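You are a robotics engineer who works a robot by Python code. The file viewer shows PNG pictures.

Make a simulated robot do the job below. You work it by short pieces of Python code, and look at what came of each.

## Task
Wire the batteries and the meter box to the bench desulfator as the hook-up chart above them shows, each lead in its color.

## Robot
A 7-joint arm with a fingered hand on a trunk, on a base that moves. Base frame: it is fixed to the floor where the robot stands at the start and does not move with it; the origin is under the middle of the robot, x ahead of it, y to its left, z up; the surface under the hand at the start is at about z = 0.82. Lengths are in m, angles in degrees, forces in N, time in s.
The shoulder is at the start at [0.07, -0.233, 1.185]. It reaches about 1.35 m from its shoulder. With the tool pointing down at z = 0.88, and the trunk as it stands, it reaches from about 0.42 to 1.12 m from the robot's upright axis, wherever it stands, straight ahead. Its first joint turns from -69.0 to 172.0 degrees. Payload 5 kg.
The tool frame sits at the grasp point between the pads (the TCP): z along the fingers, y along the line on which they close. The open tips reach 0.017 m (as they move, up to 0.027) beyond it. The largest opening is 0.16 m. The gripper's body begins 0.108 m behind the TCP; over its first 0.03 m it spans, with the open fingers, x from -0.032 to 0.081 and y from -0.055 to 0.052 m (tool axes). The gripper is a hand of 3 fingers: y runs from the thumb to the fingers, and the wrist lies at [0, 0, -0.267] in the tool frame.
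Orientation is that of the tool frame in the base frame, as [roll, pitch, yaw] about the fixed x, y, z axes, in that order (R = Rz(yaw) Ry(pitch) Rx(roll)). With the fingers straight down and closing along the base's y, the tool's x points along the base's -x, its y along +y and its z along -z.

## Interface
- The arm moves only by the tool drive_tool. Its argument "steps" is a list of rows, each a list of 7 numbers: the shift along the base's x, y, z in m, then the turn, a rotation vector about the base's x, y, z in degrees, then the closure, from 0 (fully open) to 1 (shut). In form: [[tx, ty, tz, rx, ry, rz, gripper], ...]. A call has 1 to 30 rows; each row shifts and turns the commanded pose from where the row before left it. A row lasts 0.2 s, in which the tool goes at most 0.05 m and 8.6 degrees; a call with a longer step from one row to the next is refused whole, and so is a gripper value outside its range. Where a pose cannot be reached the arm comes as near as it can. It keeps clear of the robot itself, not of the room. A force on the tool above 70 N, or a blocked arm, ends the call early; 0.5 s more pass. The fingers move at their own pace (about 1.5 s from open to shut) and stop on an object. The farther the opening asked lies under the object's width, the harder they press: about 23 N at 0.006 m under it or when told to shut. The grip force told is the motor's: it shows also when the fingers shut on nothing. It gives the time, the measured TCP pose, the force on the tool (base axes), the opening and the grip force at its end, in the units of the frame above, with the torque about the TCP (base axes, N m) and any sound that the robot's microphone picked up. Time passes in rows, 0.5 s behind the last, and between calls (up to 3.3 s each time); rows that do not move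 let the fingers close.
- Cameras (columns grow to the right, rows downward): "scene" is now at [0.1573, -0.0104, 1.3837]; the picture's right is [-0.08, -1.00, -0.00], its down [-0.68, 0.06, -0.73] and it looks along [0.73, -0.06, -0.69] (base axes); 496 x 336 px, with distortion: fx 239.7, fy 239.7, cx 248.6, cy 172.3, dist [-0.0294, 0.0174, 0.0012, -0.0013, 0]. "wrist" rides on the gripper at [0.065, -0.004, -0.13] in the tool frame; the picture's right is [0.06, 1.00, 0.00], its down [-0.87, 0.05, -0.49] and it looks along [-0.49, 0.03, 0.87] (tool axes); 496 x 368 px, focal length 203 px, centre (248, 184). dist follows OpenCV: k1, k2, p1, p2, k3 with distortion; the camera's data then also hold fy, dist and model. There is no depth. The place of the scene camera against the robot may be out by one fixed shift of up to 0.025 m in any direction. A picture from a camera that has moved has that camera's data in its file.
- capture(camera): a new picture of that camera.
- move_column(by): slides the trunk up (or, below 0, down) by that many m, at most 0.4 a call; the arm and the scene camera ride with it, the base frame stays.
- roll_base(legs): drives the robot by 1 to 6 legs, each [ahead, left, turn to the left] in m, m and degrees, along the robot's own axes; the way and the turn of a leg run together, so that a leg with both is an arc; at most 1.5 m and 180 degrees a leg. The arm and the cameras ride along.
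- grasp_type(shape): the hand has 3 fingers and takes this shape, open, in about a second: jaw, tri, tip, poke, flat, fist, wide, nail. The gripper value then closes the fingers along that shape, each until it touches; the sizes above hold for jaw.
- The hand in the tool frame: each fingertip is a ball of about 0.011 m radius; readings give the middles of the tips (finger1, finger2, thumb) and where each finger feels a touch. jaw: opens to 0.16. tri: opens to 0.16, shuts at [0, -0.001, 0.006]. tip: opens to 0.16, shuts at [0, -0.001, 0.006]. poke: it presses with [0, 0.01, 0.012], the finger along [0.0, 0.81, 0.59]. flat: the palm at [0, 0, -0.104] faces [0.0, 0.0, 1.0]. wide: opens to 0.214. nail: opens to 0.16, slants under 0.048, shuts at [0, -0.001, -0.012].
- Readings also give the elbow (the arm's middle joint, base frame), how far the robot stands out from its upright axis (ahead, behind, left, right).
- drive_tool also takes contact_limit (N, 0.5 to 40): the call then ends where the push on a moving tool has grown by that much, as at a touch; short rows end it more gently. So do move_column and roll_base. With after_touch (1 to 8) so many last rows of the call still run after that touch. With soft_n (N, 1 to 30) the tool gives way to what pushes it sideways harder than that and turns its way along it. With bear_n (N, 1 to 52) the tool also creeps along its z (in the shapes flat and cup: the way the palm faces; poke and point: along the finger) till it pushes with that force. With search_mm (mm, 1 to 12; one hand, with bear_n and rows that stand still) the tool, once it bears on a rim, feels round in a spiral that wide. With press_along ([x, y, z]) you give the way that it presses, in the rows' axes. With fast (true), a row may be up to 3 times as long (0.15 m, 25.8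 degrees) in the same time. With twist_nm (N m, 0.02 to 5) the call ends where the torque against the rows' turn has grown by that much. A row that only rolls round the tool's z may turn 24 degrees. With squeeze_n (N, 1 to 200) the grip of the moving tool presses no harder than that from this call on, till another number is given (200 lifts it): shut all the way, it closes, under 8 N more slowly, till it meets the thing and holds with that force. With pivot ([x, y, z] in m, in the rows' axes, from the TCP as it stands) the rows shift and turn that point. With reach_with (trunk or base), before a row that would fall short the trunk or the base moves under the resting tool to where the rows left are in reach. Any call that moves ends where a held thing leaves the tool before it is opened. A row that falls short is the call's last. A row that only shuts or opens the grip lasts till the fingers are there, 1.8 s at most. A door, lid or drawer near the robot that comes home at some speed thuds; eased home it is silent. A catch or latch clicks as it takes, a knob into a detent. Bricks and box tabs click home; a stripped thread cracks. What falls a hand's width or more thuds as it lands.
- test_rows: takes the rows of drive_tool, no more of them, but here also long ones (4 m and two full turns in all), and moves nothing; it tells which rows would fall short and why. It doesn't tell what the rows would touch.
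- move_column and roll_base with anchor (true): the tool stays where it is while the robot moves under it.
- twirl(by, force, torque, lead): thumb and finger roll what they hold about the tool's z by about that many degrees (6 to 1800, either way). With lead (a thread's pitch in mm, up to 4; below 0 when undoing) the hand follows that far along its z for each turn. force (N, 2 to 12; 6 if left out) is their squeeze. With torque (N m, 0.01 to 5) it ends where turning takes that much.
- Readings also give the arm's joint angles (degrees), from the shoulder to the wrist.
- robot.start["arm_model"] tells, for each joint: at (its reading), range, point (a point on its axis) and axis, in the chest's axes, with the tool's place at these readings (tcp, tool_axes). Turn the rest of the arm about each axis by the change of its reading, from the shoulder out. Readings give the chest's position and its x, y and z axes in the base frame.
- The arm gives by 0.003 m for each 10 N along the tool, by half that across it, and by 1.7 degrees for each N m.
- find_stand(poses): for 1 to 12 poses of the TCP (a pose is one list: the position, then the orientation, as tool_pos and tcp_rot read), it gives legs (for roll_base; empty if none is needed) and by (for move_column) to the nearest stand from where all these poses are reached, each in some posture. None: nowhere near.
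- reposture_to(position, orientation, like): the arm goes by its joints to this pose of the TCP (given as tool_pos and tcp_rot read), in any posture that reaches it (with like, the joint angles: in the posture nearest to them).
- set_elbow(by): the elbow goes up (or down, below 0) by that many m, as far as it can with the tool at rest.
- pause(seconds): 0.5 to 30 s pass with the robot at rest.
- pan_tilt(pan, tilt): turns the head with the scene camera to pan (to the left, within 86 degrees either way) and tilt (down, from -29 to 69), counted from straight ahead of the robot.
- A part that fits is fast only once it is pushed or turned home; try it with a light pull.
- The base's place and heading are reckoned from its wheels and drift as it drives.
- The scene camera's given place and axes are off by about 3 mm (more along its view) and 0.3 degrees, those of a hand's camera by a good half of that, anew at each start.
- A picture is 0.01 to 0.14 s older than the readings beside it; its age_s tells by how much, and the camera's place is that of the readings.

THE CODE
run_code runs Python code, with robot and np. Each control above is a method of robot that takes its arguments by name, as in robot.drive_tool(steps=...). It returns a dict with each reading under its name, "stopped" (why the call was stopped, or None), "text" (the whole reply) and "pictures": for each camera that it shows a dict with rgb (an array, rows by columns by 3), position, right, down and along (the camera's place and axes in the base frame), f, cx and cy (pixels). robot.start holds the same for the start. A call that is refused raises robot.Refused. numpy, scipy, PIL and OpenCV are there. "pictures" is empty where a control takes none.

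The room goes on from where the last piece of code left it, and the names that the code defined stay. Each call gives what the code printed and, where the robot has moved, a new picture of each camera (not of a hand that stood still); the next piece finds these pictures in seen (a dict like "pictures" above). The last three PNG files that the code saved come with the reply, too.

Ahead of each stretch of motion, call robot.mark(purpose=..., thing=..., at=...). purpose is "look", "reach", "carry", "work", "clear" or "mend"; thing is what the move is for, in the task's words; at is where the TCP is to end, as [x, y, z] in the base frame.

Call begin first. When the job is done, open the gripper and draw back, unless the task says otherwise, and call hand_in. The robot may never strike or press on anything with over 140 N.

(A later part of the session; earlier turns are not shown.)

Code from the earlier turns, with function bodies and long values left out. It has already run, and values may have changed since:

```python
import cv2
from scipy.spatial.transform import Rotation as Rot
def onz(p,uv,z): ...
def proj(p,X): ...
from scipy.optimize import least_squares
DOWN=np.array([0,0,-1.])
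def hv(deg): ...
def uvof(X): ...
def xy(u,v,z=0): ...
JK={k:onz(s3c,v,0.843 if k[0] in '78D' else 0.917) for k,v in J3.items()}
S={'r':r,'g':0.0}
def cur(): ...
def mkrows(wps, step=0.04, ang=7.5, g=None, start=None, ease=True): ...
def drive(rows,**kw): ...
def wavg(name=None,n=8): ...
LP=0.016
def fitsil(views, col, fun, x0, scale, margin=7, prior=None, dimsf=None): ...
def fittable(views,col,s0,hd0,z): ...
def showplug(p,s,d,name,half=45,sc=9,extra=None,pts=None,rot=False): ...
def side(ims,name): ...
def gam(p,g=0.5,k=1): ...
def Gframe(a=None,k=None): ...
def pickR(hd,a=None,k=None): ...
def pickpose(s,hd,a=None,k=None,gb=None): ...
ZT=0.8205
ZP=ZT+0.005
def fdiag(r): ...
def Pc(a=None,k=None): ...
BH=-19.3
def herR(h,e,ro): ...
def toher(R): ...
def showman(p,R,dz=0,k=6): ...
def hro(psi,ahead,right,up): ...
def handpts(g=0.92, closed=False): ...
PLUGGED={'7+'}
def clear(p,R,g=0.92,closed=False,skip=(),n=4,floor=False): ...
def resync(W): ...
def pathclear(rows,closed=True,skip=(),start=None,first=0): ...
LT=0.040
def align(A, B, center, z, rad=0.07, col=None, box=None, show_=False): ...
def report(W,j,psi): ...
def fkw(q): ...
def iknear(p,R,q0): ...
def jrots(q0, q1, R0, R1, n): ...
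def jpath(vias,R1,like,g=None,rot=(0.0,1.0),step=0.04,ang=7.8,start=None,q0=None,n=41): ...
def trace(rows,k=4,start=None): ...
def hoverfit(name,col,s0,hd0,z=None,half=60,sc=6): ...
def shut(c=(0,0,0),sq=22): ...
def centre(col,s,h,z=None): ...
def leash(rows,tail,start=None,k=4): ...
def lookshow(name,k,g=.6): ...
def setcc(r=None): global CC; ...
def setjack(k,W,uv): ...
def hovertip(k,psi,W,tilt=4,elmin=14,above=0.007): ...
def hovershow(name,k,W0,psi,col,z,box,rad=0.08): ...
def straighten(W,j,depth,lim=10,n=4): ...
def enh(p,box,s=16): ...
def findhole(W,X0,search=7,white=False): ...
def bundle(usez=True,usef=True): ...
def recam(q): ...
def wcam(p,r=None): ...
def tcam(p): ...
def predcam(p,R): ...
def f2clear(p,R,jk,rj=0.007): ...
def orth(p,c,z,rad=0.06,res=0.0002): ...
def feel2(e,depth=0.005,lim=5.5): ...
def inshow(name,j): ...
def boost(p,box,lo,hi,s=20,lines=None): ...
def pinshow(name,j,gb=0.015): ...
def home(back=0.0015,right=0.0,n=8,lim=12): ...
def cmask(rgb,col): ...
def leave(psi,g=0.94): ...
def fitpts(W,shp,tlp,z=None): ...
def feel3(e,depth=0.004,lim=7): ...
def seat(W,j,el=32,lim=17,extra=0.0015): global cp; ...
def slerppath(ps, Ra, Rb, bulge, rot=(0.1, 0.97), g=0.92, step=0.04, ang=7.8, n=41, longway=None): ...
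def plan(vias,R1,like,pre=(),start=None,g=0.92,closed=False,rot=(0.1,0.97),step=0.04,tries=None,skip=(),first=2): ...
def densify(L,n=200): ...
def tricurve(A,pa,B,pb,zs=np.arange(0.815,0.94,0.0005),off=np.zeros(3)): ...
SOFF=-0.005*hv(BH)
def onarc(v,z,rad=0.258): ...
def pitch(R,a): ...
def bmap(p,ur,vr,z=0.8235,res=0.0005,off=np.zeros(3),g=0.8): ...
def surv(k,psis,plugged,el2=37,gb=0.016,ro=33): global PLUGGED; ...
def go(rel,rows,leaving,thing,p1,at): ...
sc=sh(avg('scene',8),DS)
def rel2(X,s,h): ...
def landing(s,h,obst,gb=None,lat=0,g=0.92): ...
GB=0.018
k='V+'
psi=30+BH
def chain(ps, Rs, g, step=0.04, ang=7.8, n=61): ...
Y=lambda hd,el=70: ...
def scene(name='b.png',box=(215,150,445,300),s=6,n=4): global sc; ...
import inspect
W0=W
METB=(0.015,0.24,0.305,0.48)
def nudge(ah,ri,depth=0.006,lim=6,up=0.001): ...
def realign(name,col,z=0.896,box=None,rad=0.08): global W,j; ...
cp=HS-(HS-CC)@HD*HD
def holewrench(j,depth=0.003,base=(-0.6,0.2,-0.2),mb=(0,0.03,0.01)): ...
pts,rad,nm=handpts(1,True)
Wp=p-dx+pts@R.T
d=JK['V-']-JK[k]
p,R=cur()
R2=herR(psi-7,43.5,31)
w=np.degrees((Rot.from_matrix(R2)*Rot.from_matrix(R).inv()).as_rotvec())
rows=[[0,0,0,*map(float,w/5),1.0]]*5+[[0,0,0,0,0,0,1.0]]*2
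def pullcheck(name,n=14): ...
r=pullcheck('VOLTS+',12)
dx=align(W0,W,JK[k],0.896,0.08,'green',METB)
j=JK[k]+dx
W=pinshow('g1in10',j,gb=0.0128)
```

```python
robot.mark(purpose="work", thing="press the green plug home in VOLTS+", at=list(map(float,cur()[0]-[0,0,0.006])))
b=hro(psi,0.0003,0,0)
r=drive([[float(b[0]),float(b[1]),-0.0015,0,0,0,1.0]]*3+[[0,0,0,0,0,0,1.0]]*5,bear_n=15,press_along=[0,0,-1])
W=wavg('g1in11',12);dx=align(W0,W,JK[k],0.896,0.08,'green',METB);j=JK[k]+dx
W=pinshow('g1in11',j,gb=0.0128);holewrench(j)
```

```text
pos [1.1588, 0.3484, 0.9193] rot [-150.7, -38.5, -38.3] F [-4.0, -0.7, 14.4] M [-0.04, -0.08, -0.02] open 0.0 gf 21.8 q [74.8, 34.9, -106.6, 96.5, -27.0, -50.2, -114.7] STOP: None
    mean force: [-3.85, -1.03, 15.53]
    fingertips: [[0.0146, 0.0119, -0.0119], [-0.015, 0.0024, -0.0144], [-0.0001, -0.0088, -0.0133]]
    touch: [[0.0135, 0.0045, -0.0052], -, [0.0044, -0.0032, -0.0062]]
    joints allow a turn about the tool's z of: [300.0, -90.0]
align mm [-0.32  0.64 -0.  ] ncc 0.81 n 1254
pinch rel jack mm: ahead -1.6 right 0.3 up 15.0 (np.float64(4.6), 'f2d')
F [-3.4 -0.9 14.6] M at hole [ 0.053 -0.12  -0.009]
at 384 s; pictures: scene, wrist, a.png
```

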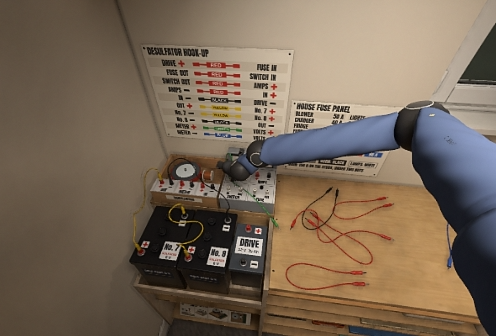

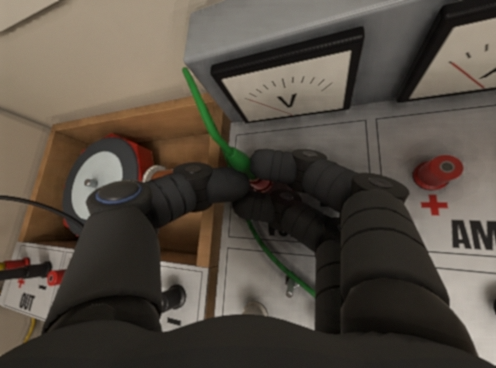

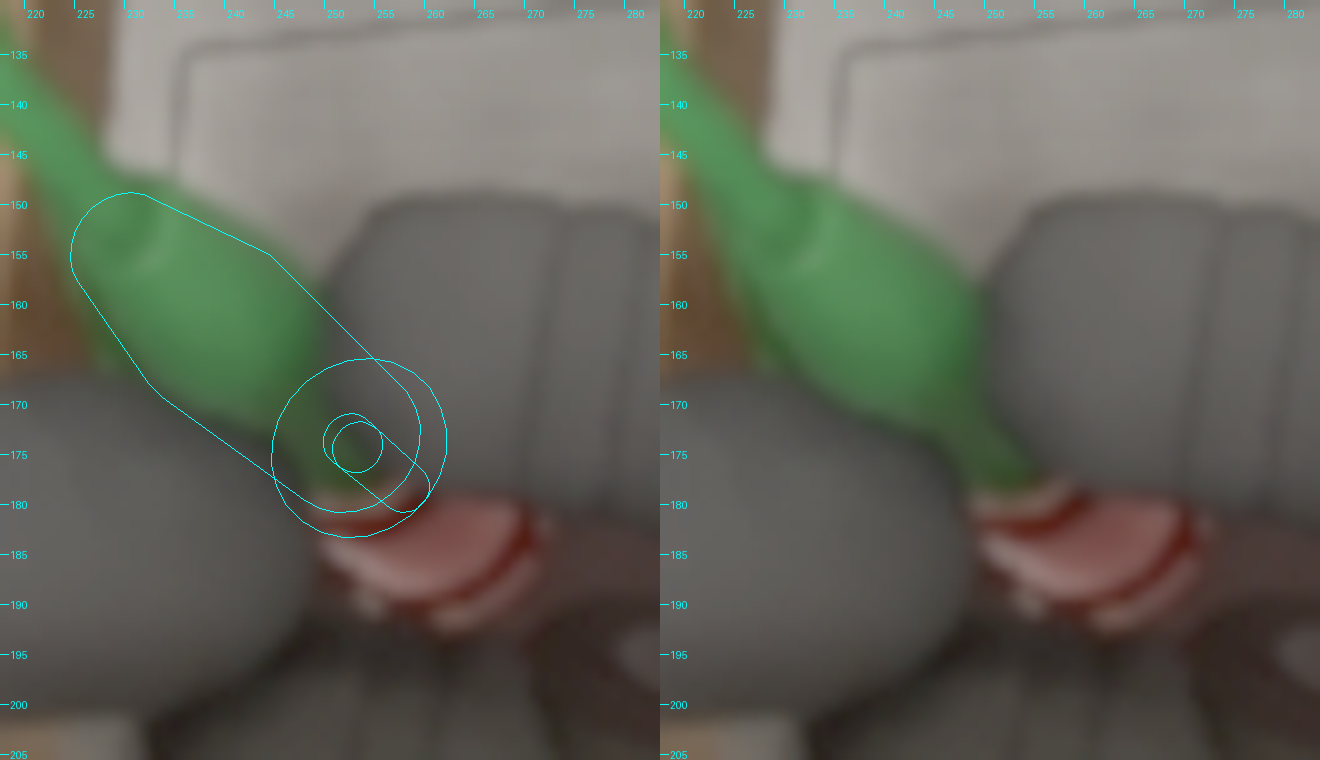

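```python
p,R=cur();pv=j-[0,0,0.008]-p
w=np.array([0.0,-3.0,-3.0])
rows=[[0,0,0,*map(float,w/4),1.0]]*4+[[0,0,0,0,0,0,1.0]]*3
r=drive(rows,bear_n=17,press_along=[0,0,-1],pivot=list(map(float,pv)))
W=wavg('g1in12',12);dx=align(W0,W,JK[k],0.896,0.08,'green',METB);j=JK[k]+dx
W=pinshow('g1in12',j,gb=0.0128);holewrench(j)
```

```text
pos [1.159, 0.3485, 0.919] rot [-148.4, -40.8, -42.7] F [-3.8, -0.5, 15.9] M [-0.05, -0.07, 0.01] open 0.0 gf 22.3 q [73.9, 34.2, -107.1, 96.7, -24.3, -55.2, -114.3] STOP: None
    mean force: [-2.59, -0.04, 16.77]
    fingertips: [[0.0153, 0.0112, -0.0115], [-0.015, 0.0024, -0.0144], [-0.0001, -0.0088, -0.0133]]
    touch: [[0.0126, 0.0049, -0.0055], -, [0.0038, -0.0028, -0.0067]]
    joints allow a turn about the tool's z of: [280.0, -90.0]
align mm [-0.22  0.32 -0.  ] ncc 0.83 n 1306
pinch rel jack mm: ahead -2.0 right 0.1 up 14.6 (np.float64(4.2), 'f2d')
F [-3.2 -0.7 16.1] M at hole [ 0.056 -0.107  0.021]
at 386 s; pictures: scene, wrist, a.png
```

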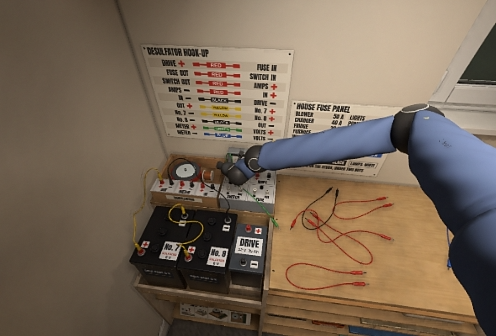

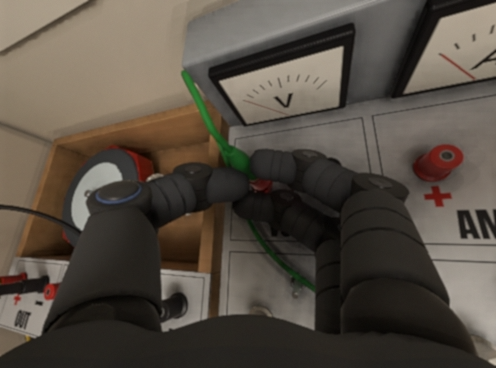

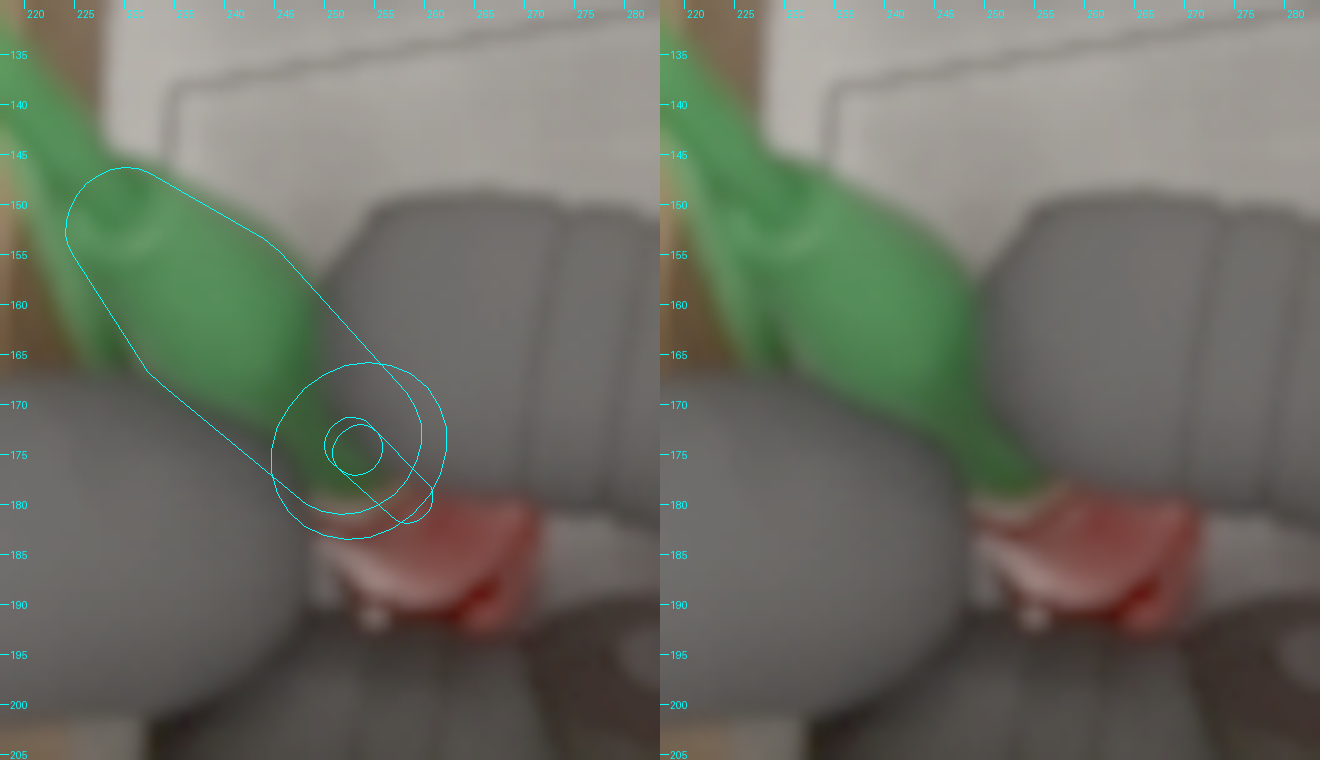

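```python
b=hro(psi,-0.0025,0.0006,0)
rows=[[float(b[0]/4),float(b[1]/4),0,0,0,0,1.0]]*4+[[0,0,0,0,0,0,1.0]]*3
r=drive(rows,bear_n=22,press_along=[0,0,-1])
W=wavg('g1in13',12);dx=align(W0,W,JK[k],0.896,0.08,'green',METB);j=JK[k]+dx
W=pinshow('g1in13',j,gb=0.0128);holewrench(j)
```

```text
pos [1.1582, 0.3484, 0.9185] rot [-148.2, -40.9, -42.9] F [2.2, 1.5, 22.7] M [-0.08, -0.06, 0.06] open 0.0 gf 22.3 q [73.9, 34.3, -107.4, 96.8, -23.8, -55.3, -114.5] STOP: None
    mean force: [2.31, 1.19, 21.79]
    fingertips: [[0.0148, 0.011, -0.0113], [-0.015, 0.0012, -0.0153], [0.0, -0.0104, -0.0133]]
    touch: [[0.0126, 0.0047, -0.0046], -, [0.0038, -0.0043, -0.0061]]
    joints allow a turn about the tool's z of: [280.0, -90.0]
align mm [ 0.06  1.32 -0.  ] ncc 0.87 n 1262
pinch rel jack mm: ahead -3.0 right 0.9 up 14.2 (np.float64(4.4), 'f2d')
F [ 2.8  1.3 22.9] M at hole [ 0.027 -0.016  0.033]
at 388 s; pictures: scene, wrist, a.png
```

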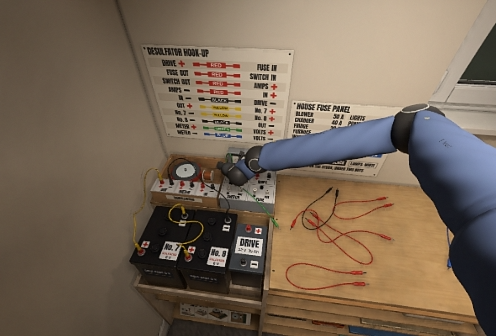

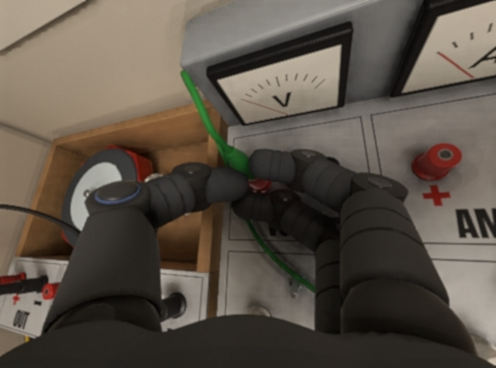

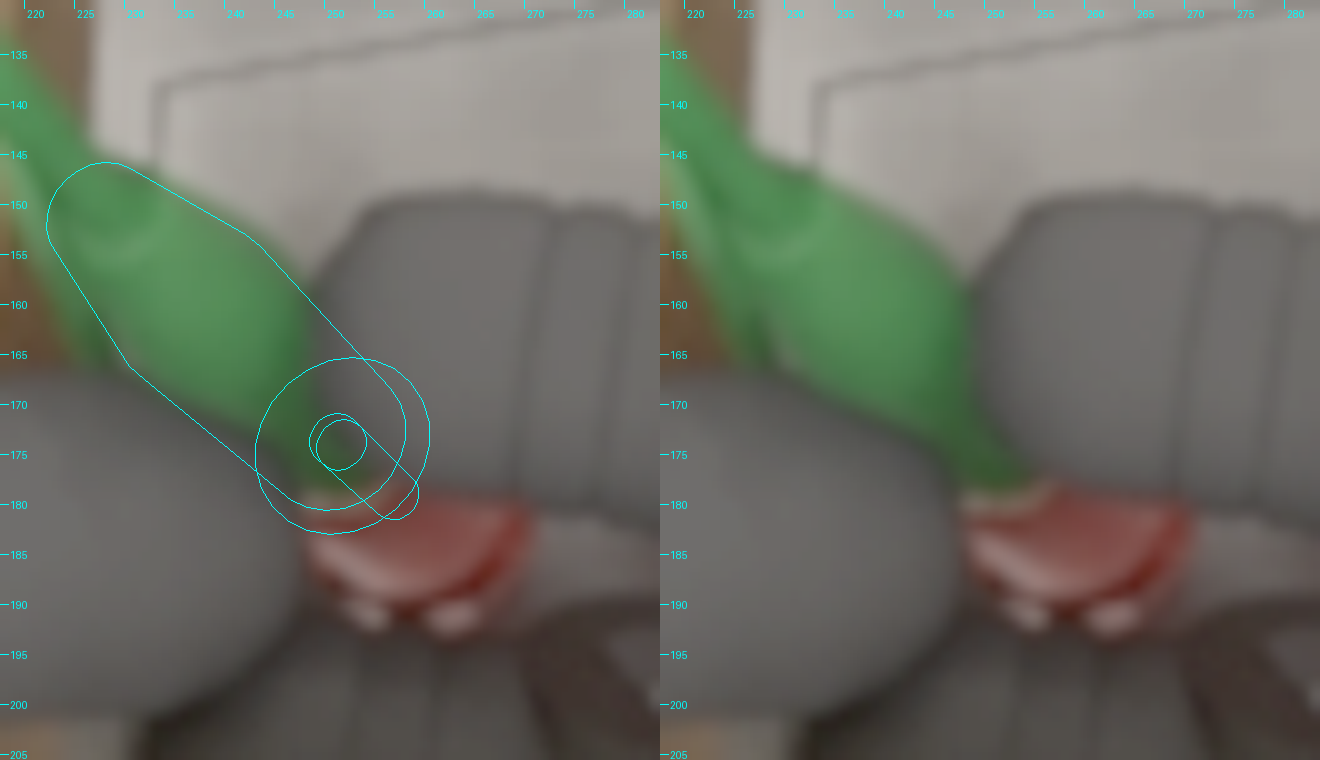

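```python
p,R=cur()
robot.mark(purpose="work", thing="light pull on the plug in VOLTS+", at=list(map(float,p+[0,0,.003])))
r=drive([[0,0,0.0012,0,0,0,1.0]]*13+[[0,0,0,0,0,0,1.0]]*2,contact_limit=4)
W=wavg('g1in14',12);dx=align(W0,W,JK[k],0.896,0.08,'green',METB);j=JK[k]+dx
W=pinshow('g1in14',j,gb=0.03);holewrench(j)
```

```text
pos [1.1586, 0.3479, 0.9188] rot [-148.0, -41.0, -43.2] F [-1.8, 2.7, -0.7] M [-0.01, -0.01, -0.02] open 0.0 gf 22.1 q [74.1, 34.5, -107.5, 97.4, -23.5, -55.8, -114.5] STOP: stopped in row 2: the force on the tool changed by as much as was asked; the commanded pose now lies on the row's line, as far along as the tool got
    fingertips: [[0.0151, 0.0111, -0.0116], [-0.0147, 0.0012, -0.0143], [-0.0003, -0.0087, -0.013]]
    touch: [[0.012, 0.0045, -0.0055], -, [0.003, -0.0039, -0.0052]]
    joints allow a turn about the tool's z of: [280.0, -90.0]
    stopped in row 2: the force on the tool changed by as much as was asked; the commanded pose now lies on the row's line, as far along as the tool got
align mm [-0.16  0.39 -0.  ] ncc 0.85 n 1255
pinch rel jack mm: ahead -2.6 right 0.2 up 15.0 (np.float64(4.6), 'f2d')
F [-1.2  2.5 -0.5] M at hole [-0.033 -0.051 -0.027]
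at 389 s; pictures: scene, wrist, a.png
```

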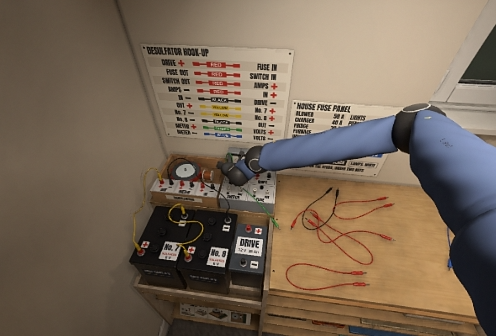

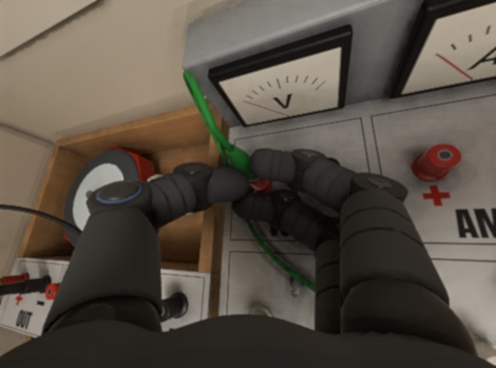

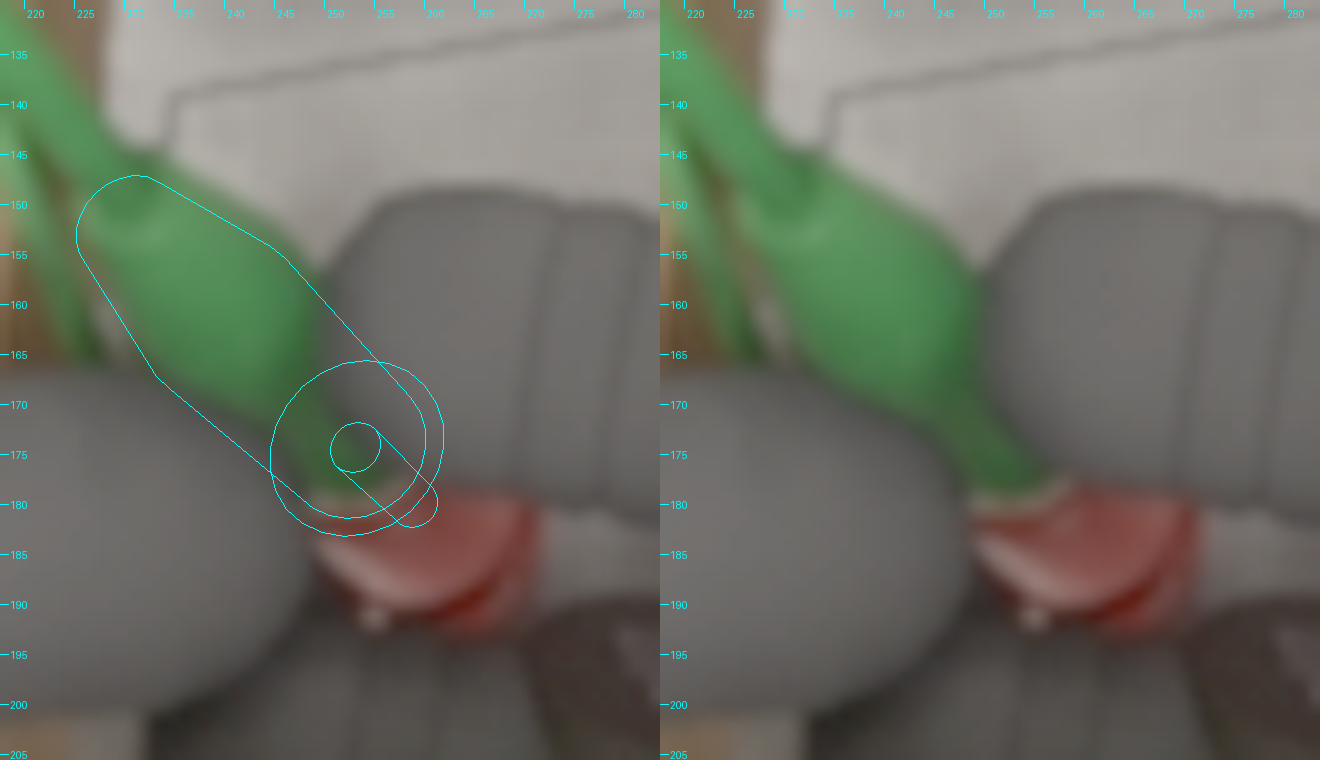

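```python
p,R=cur()
r=drive([[0,0,0.001,0,0,0,1.0]]*6+[[0,0,0,0,0,0,1.0]]*2,contact_limit=4);print('rose',(r['tool_pos'][2]-p[2])*1e3)
W=wavg('g1in15',12);dx=align(W0,W,JK[k],0.896,0.08,'green',METB);j=JK[k]+dx
W=pinshow('g1in15',j,gb=0.03);holewrench(j)
```

```text
pos [1.1585, 0.3481, 0.9191] rot [-148.0, -41.0, -43.2] F [-3.1, -0.2, -2.3] M [0.01, -0.03, -0.05] open 0.0 gf 22.5 q [74.0, 34.5, -107.3, 97.4, -23.6, -55.8, -114.4] STOP: stopped in row 4: the force on the tool changed by as much as was asked; the commanded pose now lies on the row's line, as far along as the tool got
    fingertips: [[0.0156, 0.0122, -0.0101], [-0.0148, 0.002, -0.0144], [-0.0003, -0.0087, -0.013]]
    touch: [[0.0116, 0.005, -0.0055], -, [0.0029, -0.0029, -0.0048]]
    joints allow a turn about the tool's z of: [280.0, -90.0]
    stopped in row 4: the force on the tool changed by as much as was asked; the commanded pose now lies on the row's line, as far along as the tool got
rose 0.300000000000078
align mm [-0.09  0.4  -0.  ] ncc 0.84 n 1246
pinch rel jack mm: ahead -2.7 right 0.0 up 15.4 (np.float64(4.8), 'f2d')
F [-2.5 -0.4 -2.1] M at hole [ 0.001 -0.085 -0.045]
at 390 s; pictures: scene, wrist, a.png
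```

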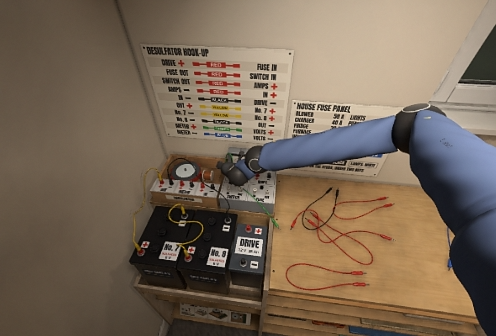

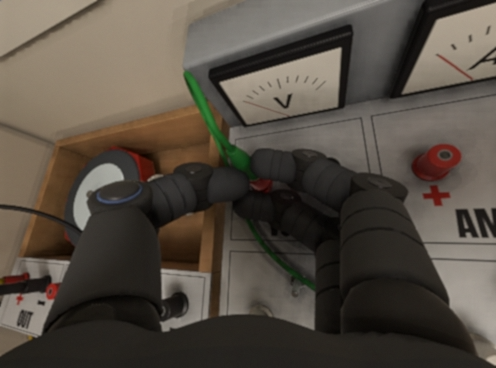

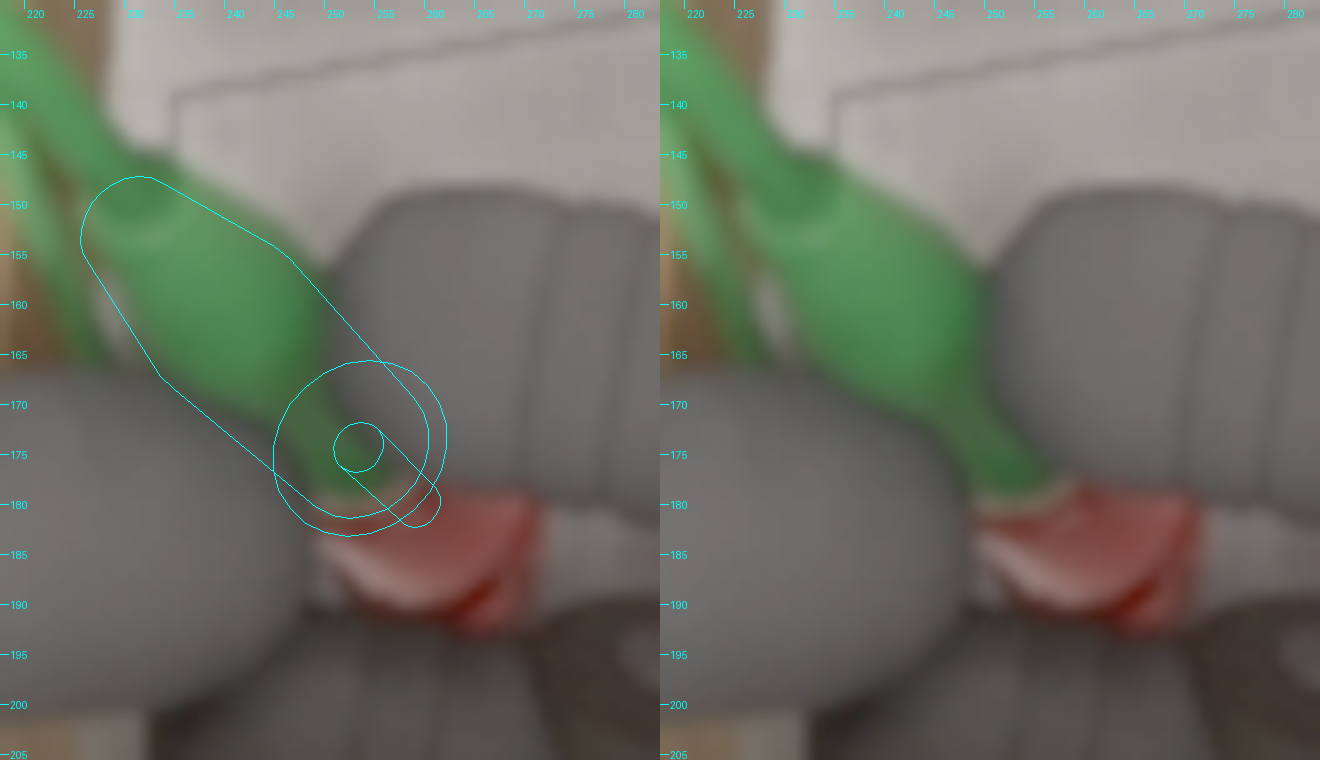

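```python
PLUGGED.add('V+');JK['V+']=j.copy()
Sx=scene('b.png',(250,190,300,245),16,16)
s0=onz(sc,(277,226.5),ZP)+SOFF;t0=onz(sc,(271,219),ZP)+SOFF;print(uvof(s0),uvof(t0));d=s0-t0;h0=np.degrees(np.arctan2(d[1],d[0]));print(h0-BH)
pp,Rp=pickpose(s0,h0);print(uvof(pp),toher(Rp),clear(pp,Rp),clear(pp+[0,0,.06],Rp))
showman(pp,Rp)
```

```text
noise 0.7287515704510709
[-0.0065  0.2433  0.8255] [0.0199 0.2765 0.8255]
-141.4719439290535
[0.0019 0.2468 0.8232] [-160.7719   70.     -144.    ] [('FUO', (-0.006, 'cam')), ('boxes', (0.0078, 'cam')), ('fuse', (0.024, 'cam')), ('D+', (0.0323, 'thp'))] [('boxes', (0.0252, 'f1d')), ('FUO', (0.0515, 'cam')), ('D+', (0.0629, 'thm')), ('fuse', (0.0633, 'cam'))]
    [  72.   33. -102.   85.  -84.   -2. -110.] elbow [-0.29  0.21  1.33]
    [  78.   32. -112.   86.  -77.    3. -108.] elbow [-0.27  0.23  1.37]
    [  84.   29. -122.   87.  -70.    9. -105.] elbow [-0.25  0.24  1.41]
    [  88.   27. -131.   88.  -63.   13. -103.] elbow [-0.23  0.24  1.45]
    [  92.   23. -139.   89.  -56.   17.  -99.] elbow [-0.2   0.25  1.48]
    [  96.   19. -147.   91.  -48.   20.  -95.] elbow [-0.16  0.24  1.51]
at 390 s; pictures: b.png
```

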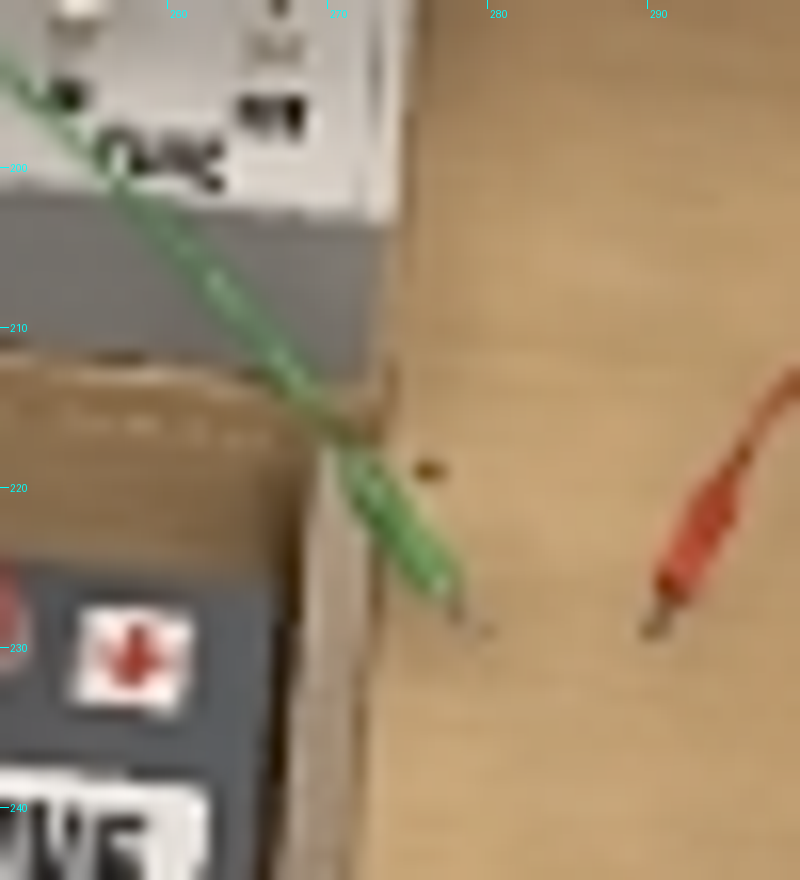

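```python
tip0=onz(sc,(279.8,229),0.8225)+SOFF;edge=onz(sc,(256.5,200.7),0.898)+SOFF;print(uvof(tip0),uvof(edge),np.linalg.norm(edge-tip0))
for z in (0.8255,0.835,0.845,0.855,0.865,0.875):
    t_=onz(sc,(271.3,218.5),z)+SOFF;d=tip0-t_;d2=t_-edge
    print(z,np.round(uvof(t_),3),'len %.1f tilt %.0f hd %.0f'%(np.linalg.norm(d)*1e3,np.degrees(np.arcsin(-d[2]/np.linalg.norm(d))),np.degrees(np.arctan2(d[1],d[0]))-BH),'cord tilt %.0f hd %.0f'%(np.degrees(np.arcsin(-d2[2]/np.linalg.norm(d2))),np.degrees(np.arctan2(d2[1],d2[0]))-BH))
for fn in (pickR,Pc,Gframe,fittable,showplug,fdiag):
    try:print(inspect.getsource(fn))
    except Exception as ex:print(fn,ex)
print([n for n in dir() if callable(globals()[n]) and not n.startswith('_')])
```

```text
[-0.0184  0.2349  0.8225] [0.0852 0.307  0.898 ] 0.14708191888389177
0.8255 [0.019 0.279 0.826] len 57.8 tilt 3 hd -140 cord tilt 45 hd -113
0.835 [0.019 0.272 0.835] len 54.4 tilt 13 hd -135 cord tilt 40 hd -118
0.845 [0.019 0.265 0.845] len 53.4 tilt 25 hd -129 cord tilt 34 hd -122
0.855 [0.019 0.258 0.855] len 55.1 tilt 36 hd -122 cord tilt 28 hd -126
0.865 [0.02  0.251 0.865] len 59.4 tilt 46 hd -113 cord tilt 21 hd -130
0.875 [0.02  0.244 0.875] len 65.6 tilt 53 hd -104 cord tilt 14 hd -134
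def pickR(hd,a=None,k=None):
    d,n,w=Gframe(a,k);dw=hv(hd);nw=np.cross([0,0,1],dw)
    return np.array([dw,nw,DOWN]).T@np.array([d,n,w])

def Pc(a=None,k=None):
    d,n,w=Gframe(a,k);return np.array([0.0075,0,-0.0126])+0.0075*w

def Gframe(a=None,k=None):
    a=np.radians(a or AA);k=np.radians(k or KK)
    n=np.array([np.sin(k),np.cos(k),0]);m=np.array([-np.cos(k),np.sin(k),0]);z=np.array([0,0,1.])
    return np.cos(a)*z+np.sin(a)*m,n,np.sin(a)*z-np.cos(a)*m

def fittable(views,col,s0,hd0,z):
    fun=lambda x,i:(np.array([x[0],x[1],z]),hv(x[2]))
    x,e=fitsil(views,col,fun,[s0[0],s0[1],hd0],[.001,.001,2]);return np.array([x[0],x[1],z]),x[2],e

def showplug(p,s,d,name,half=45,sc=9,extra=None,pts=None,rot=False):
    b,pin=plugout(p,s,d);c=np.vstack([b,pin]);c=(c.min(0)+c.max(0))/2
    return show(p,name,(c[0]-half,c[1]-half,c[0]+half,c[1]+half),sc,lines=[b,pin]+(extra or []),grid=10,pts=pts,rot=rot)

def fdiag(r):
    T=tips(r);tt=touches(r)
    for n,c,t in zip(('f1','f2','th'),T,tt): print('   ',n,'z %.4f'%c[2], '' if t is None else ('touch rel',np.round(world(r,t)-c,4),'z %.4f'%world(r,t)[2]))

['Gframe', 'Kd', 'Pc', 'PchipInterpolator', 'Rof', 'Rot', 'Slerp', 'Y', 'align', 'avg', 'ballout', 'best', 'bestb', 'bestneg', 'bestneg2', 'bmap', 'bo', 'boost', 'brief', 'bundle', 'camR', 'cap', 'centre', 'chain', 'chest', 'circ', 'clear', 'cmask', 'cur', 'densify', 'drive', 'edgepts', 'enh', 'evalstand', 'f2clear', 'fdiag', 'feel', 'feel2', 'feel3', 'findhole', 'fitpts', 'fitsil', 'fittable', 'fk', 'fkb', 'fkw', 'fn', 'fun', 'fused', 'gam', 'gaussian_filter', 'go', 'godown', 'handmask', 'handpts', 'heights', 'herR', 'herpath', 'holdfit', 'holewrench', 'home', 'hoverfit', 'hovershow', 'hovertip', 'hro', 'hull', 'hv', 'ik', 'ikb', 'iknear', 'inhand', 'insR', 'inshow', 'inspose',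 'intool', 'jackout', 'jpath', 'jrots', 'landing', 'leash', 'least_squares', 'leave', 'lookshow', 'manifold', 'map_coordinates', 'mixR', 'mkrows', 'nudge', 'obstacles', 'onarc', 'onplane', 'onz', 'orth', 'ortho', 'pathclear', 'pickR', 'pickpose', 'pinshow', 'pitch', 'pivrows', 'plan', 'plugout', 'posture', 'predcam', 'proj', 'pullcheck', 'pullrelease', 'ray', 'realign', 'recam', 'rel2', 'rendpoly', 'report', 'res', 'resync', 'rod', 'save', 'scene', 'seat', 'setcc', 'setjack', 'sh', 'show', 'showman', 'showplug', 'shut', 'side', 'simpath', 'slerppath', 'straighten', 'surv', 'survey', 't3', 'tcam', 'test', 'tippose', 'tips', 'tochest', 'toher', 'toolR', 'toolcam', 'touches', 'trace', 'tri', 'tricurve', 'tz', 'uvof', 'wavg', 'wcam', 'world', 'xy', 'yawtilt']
at 390 s; pictures: none, as the robot has not moved
```

```python
def dirv(hd,t): return hv(hd)*np.cos(np.radians(t))+DOWN*np.sin(np.radians(t))
def pickpose3(s,hd,t,gb=None,deep=0.0015,a=None,k=None):
    d,n,w=Gframe(a,k);dw=dirv(hd,t);nw=np.cross([0,0,1],hv(hd));ww=DOWN*np.cos(np.radians(t))-hv(hd)*np.sin(np.radians(t))
    R=np.array([dw,nw,ww]).T@np.array([d,n,w]);return np.array(s)-(gb or GB)*dw-R@(Pc(a,k)-deep*w),R
h0=-123+BH;t0=32;s0=tip0-LP*dirv(h0,t0)
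pp,Rp=pickpose3(s0,h0,t0);print(np.linalg.det(Rp),uvof(pp),toher(Rp),clear(pp,Rp,floor=True))
ph=pp+[0,0,0.06];print(clear(ph,Rp,floor=True));showman(pp,Rp)
```

```text
0.9999999999999998 [0.0027 0.2434 0.832 ] [37.7 78.  36. ] [('tops', (0.0073, 'f2n')), ('boxes', (0.0268, 'f1d')), ('D+', (0.0466, 'thm')), ('FUO', (0.0664, 'cam'))]
[('boxes', (0.0275, 'f1d')), ('tops', (0.0673, 'f2n')), ('D+', (0.0787, 'thm')), ('FUO', (0.0869, 'f1d'))]
    [   3.   -4.    5.  111.   16. -105.   68.] elbow [-0.13 -0.27  0.93]
    [  31.   43.  -44.  106.  -84.  -39. -143.] elbow [-0.45  0.03  1.13]
    [  45.   50.  -68.  107.  -71.  -32. -139.] elbow [-0.47  0.09  1.22]
    [  62.   52.  -91.  108.  -60.  -26. -134.] elbow [-0.47  0.13  1.31]
    [  80.   48. -117.  109.  -47.  -21. -128.] elbow [-0.43  0.18  1.4 ]
    [ 98. -23. 147. 109.  42. -19. -82.] elbow [0.18 0.11 1.53]
at 390 s; pictures: none, as the robot has not moved
```

```python
rel,p,p1,R=leave(psi,0.955)
p1=p+hro(toher(R)[0],-0.016,0,0.024);rel=[[0,0,0,0,0,0,0.955]]+mkrows([(p1,R,0.955)],step=0.012,ease=False)
ph=pp-0.055*Rp[:,2];print(uvof(p),uvof(p1),uvof(ph))
rows=plan([xy(0.15,0.38,0.995),xy(0.05,0.26,0.965),ph],Rp,[75,48,-110,108,-50,-22,-130],pre=rel,start=(p1,R))
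print(pathclear(rel,False,('V+',)))
```

```text
[0.2143 0.4484 0.9191] [0.2089 0.4333 0.9431] [-0.0069  0.2372  0.8858]
bulge [0 0 0] rows 11 q [  78.   53. -107.  114.  -56.  -21. -127.] err 0.000 margin 24 clear 36
15 every row is in reach
fingertips at the last pose, as now bent (base frame): [[0.901, 0.196, 0.898], [0.87, 0.205, 0.898], [0.884, 0.216, 0.901]]
(0, ('boxes', (-0.001, 'f2m')))
at 390 s; pictures: scene, wrist
```

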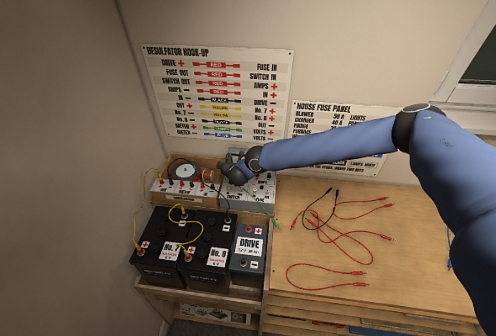

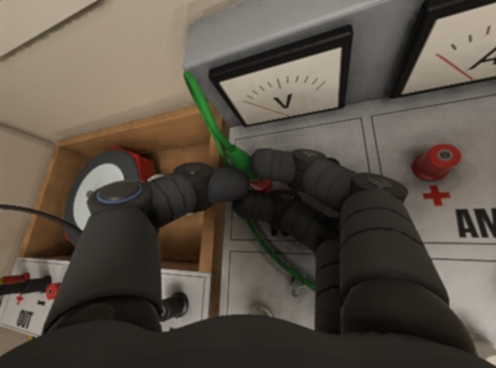

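```python
r=go(rel,rows,"green plug in VOLTS+","green lead's free plug",p1,ph)
W=wavg('g2hov',12)
def fit3(views,col,s0,h0,t0,zt=0.8222):
    tp=s0+LP*dirv(h0,t0)
    def fun(x,i):
        d=dirv(x[2],x[3]);return np.array([x[0],x[1],zt])-LP*d,d
    x,e=fitsil(views,col,fun,[tp[0],tp[1],h0,t0],[.001,.001,2,2]);s,d=fun(x,0)
    print('fit',np.round(uvof(s),4),'hd %.1f (bench %.1f) tilt %.1f e %.3f'%(x[2],x[2]-BH,x[3],e));return s,x[2],x[3]
showplug(gam(W,.7),s0,dirv(h0,t0),'a.png',60,6)
Sx=scene('b.png',(215,140,325,260),8,12)
```

```text
pos [1.1429, 0.3468, 0.9458] rot [-147.9, -40.9, -43.1] F [-0.6, 0.3, -0.1] M [-0.04, -0.02, 0.0] open 0.0069 gf 0.1 q [74.5, 36.0, -105.4, 101.0, -27.8, -57.5, -112.2] STOP: None
    fingertips: [[0.0145, 0.0135, -0.0121], [-0.0147, 0.0133, -0.0116], [-0.0005, -0.0154, -0.0132]]
    joints allow a turn about the tool's z of: [290.0, -90.0]
pos [0.8869, 0.208, 0.8872] rot [-172.7, -9.7, 1.4] F [0.2, 0.0, 0.0] M [0.0, -0.01, 0.02] open 0.0115 gf 0.0 q [77.8, 52.8, -106.7, 114.3, -56.4, -21.6, -126.7] STOP: None
    fingertips: [[0.0153, 0.0172, -0.0122], [-0.0144, 0.0169, -0.0127], [0.0006, -0.0186, -0.0133]]
    joints allow a turn about the tool's z of: [300.0, -50.0]
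noise 0.7164663937492267
at 395 s; pictures: scene, wrist, a.png, b.png
```

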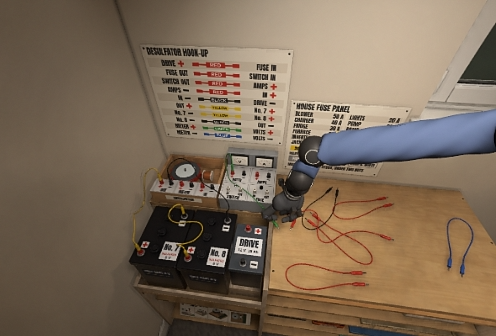

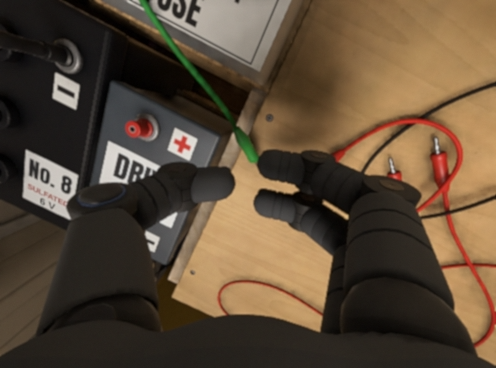

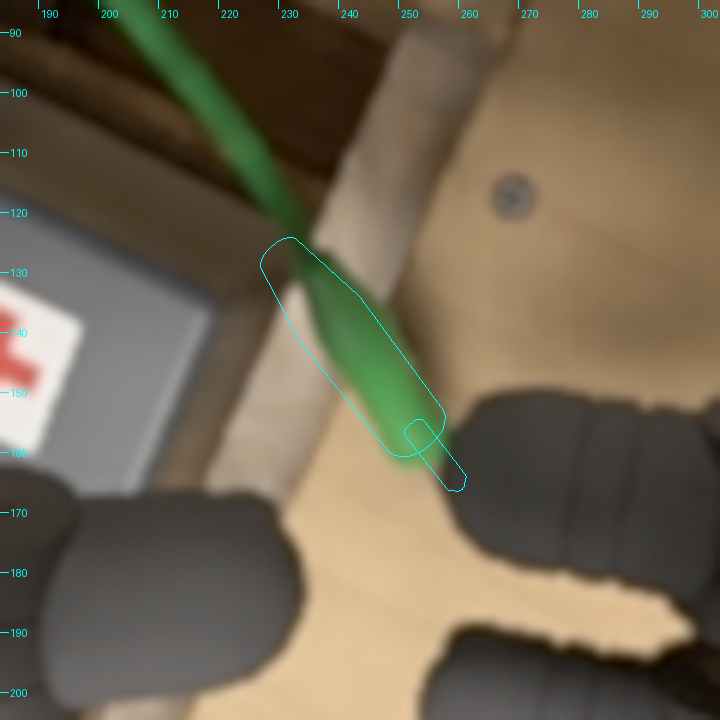

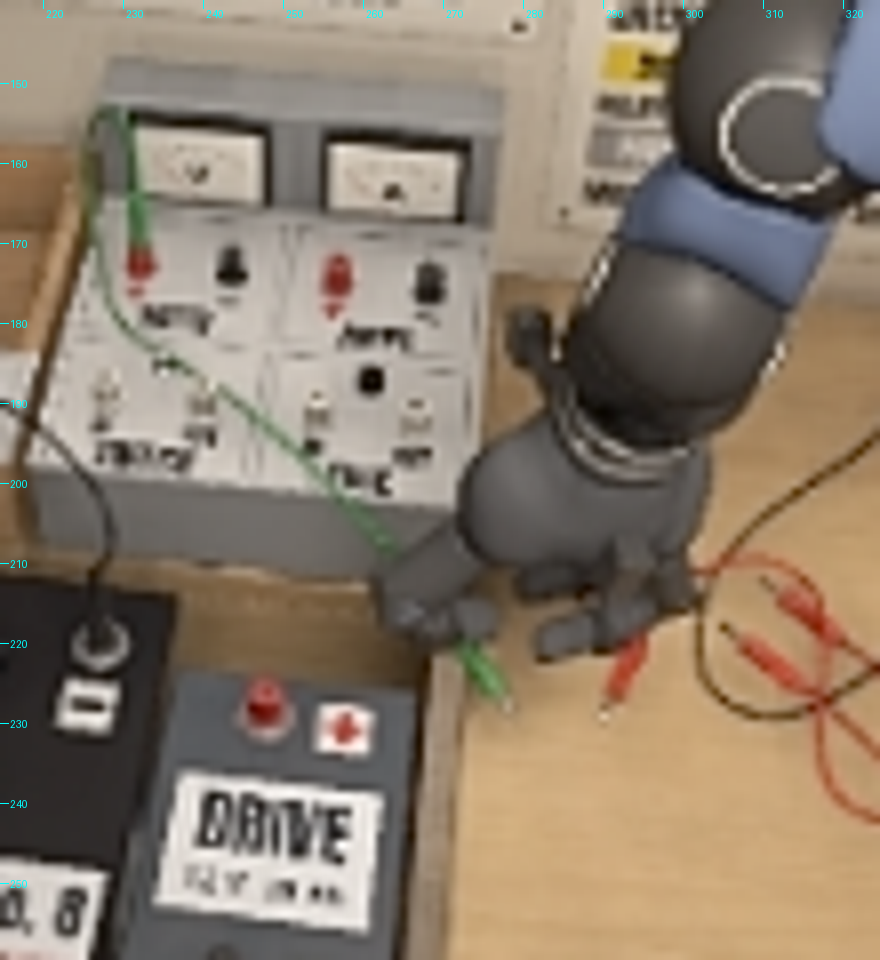

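```python
for tt_ in (10,32):
    s,h,t=fit3([W],'green',s0,h0-5,tt_)
scs=dict(sc);scs['position']=np.array(sc['position'])+SOFF
side([showplug(gam(W,.7),s,dirv(h,t),None,35,9),showplug(gam(scs,.7),s,dirv(h,t),None,17,18)],'a.png')
```

```text
fit [-0.012   0.2361  0.8179] hd -138.9 (bench -119.6) tilt -15.8 e 0.059
fit [-0.0119  0.2361  0.8177] hd -138.7 (bench -119.4) tilt -16.3 e 0.059
at 395 s; pictures: a.png
```

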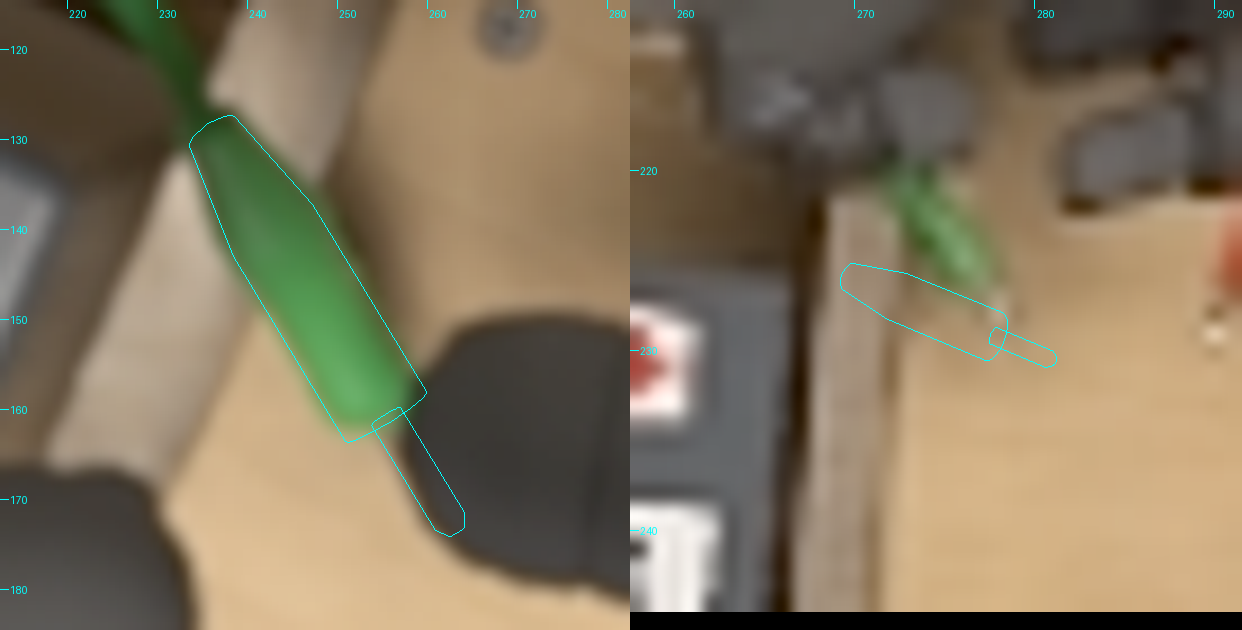

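```python
def occl(p):
    o=np.zeros(p['rgb'].shape[:2]);a=p['rgb'].astype(int);o[(a.max(2)-a.min(2)<16)&(a.mean(2)<110)]=1;p['occ']=cv2.dilate(o.astype('u1'),np.ones((2,2),'u1')).astype(float);return p
Wo=occl(dict(W));so=occl(scs)
for t_ in (30,45):
    s,h,t=fit3([Wo,so],'green',tip0-LP*dirv(h0,t_),h0,t_)
def fit5(views,col,s0,h0,t0):
    fun=lambda x,i:(x[:3],dirv(x[3],x[4]))
    x,e=fitsil(views,col,fun,[*s0,h0,t0],[.001,.001,.001,2,2]);print('fit5',np.round(uvof(x[:3]),4),'hd bench %.1f tilt %.1f e %.3f'%(x[3]-BH,x[4],e),'tip z %.4f'%(x[:3]+LP*dirv(x[3],x[4]))[2]);return x[:3],x[3],x[4]
s5,h5,t5=fit5([Wo,so],'green',s,h,t)
side([showplug(gam(W,.7),s5,dirv(h5,t5),None,35,9),showplug(gam(scs,.7),s5,dirv(h5,t5),None,17,18)],'a.png')
```

```text
fit [-0.0121  0.2371  0.8227] hd -142.4 (bench -123.1) tilt 1.9 e 0.110
fit [-0.0083  0.2418  0.8337] hd -153.1 (bench -133.8) tilt 45.9 e 0.100
fit5 [-0.009   0.239   0.8222] hd bench -131.5 tilt 40.0 e 0.075 tip z 0.8119
at 395 s; pictures: a.png
```

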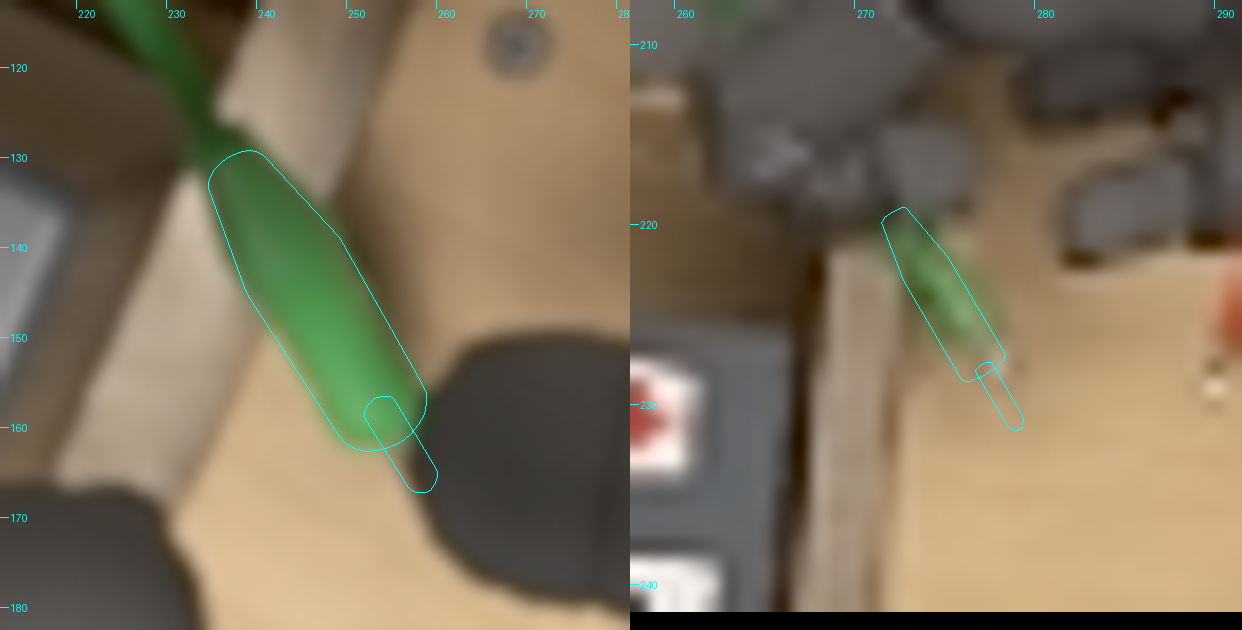

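```python
def tri2(c1,u1,c2,u2):
    A=[];b=[]
    for c,u in((c1,u1),(c2,u2)):
        o=np.array(c['position']);d=onz(c,u,0.8)-o;d/=np.linalg.norm(d);Pm=np.eye(3)-np.outer(d,d);A.append(Pm);b.append(Pm@o)
    X,res_,_,_=np.linalg.lstsq(np.vstack(A),np.concatenate(b),rcond=None);return X,np.sqrt(res_[0])*1e3
sw=onz(W,(268.8,117.2),ZT);ss=onz(sc,(276.3,218.9),ZT);off=sw-ss;print('local off',off,SOFF)
c2=dict(sc);c2['position']=np.array(sc['position'])+off
T_,e1=tri2(W,(235.5,128),c2,(271.2,218.0));S_,e2=tri2(W,(252.7,158.8),c2,(277.0,226.2))
print(uvof(T_),e1,uvof(S_),e2);d=S_-T_;print(np.linalg.norm(d),np.degrees(np.arcsin(-d[2]/np.linalg.norm(d))),np.degrees(np.arctan2(d[1],d[0]))-BH)
def res(x):
    d=dirv(x[2],x[3]);tp=np.array([x[0],x[1],0.8222]);s=tp-LP*d;t=s-LT*d
    return np.r_[(proj(W,t)-(235.5,128))/.8,(proj(W,s)-(252.7,158.8))/.8,(proj(c2,t)-(271.2,218.0))/.5,(proj(c2,s)-(277.0,226.2))/.5,(proj(c2,tp)-(279.8,229))/.7]
f=least_squares(res,[*tip0[:2],h0,30],x_scale=[.001,.001,1,1]);print(f.x[2]-BH,f.x[3],np.round(f.fun,1))
h,t=f.x[2:];s=np.array([f.x[0],f.x[1],0.8222])-LP*dirv(h,t);print(uvof(s))
side([showplug(gam(W,.7),s,dirv(h,t),None,35,9),showplug(gam(c2,.7),s,dirv(h,t),None,17,18)],'a.png')
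```

```text
local off [-0.007   0.0017  0.    ] [-0.0047  0.0017 -0.    ]
[0.0174 0.2619 0.8505] 0.46517489956403385 [-0.0083  0.2397  0.8301] 0.1494327763055502
0.03963153558993068 31.04165677886206 -130.88955865121082
-130.91382614574707 31.777981779860283 [-0.3 -0.2  0.4  0.3  0.3 -0.3  0.1 -0.2 -0.7  0.6]
[-0.0085  0.2398  0.8306]
at 395 s; pictures: a.png
```

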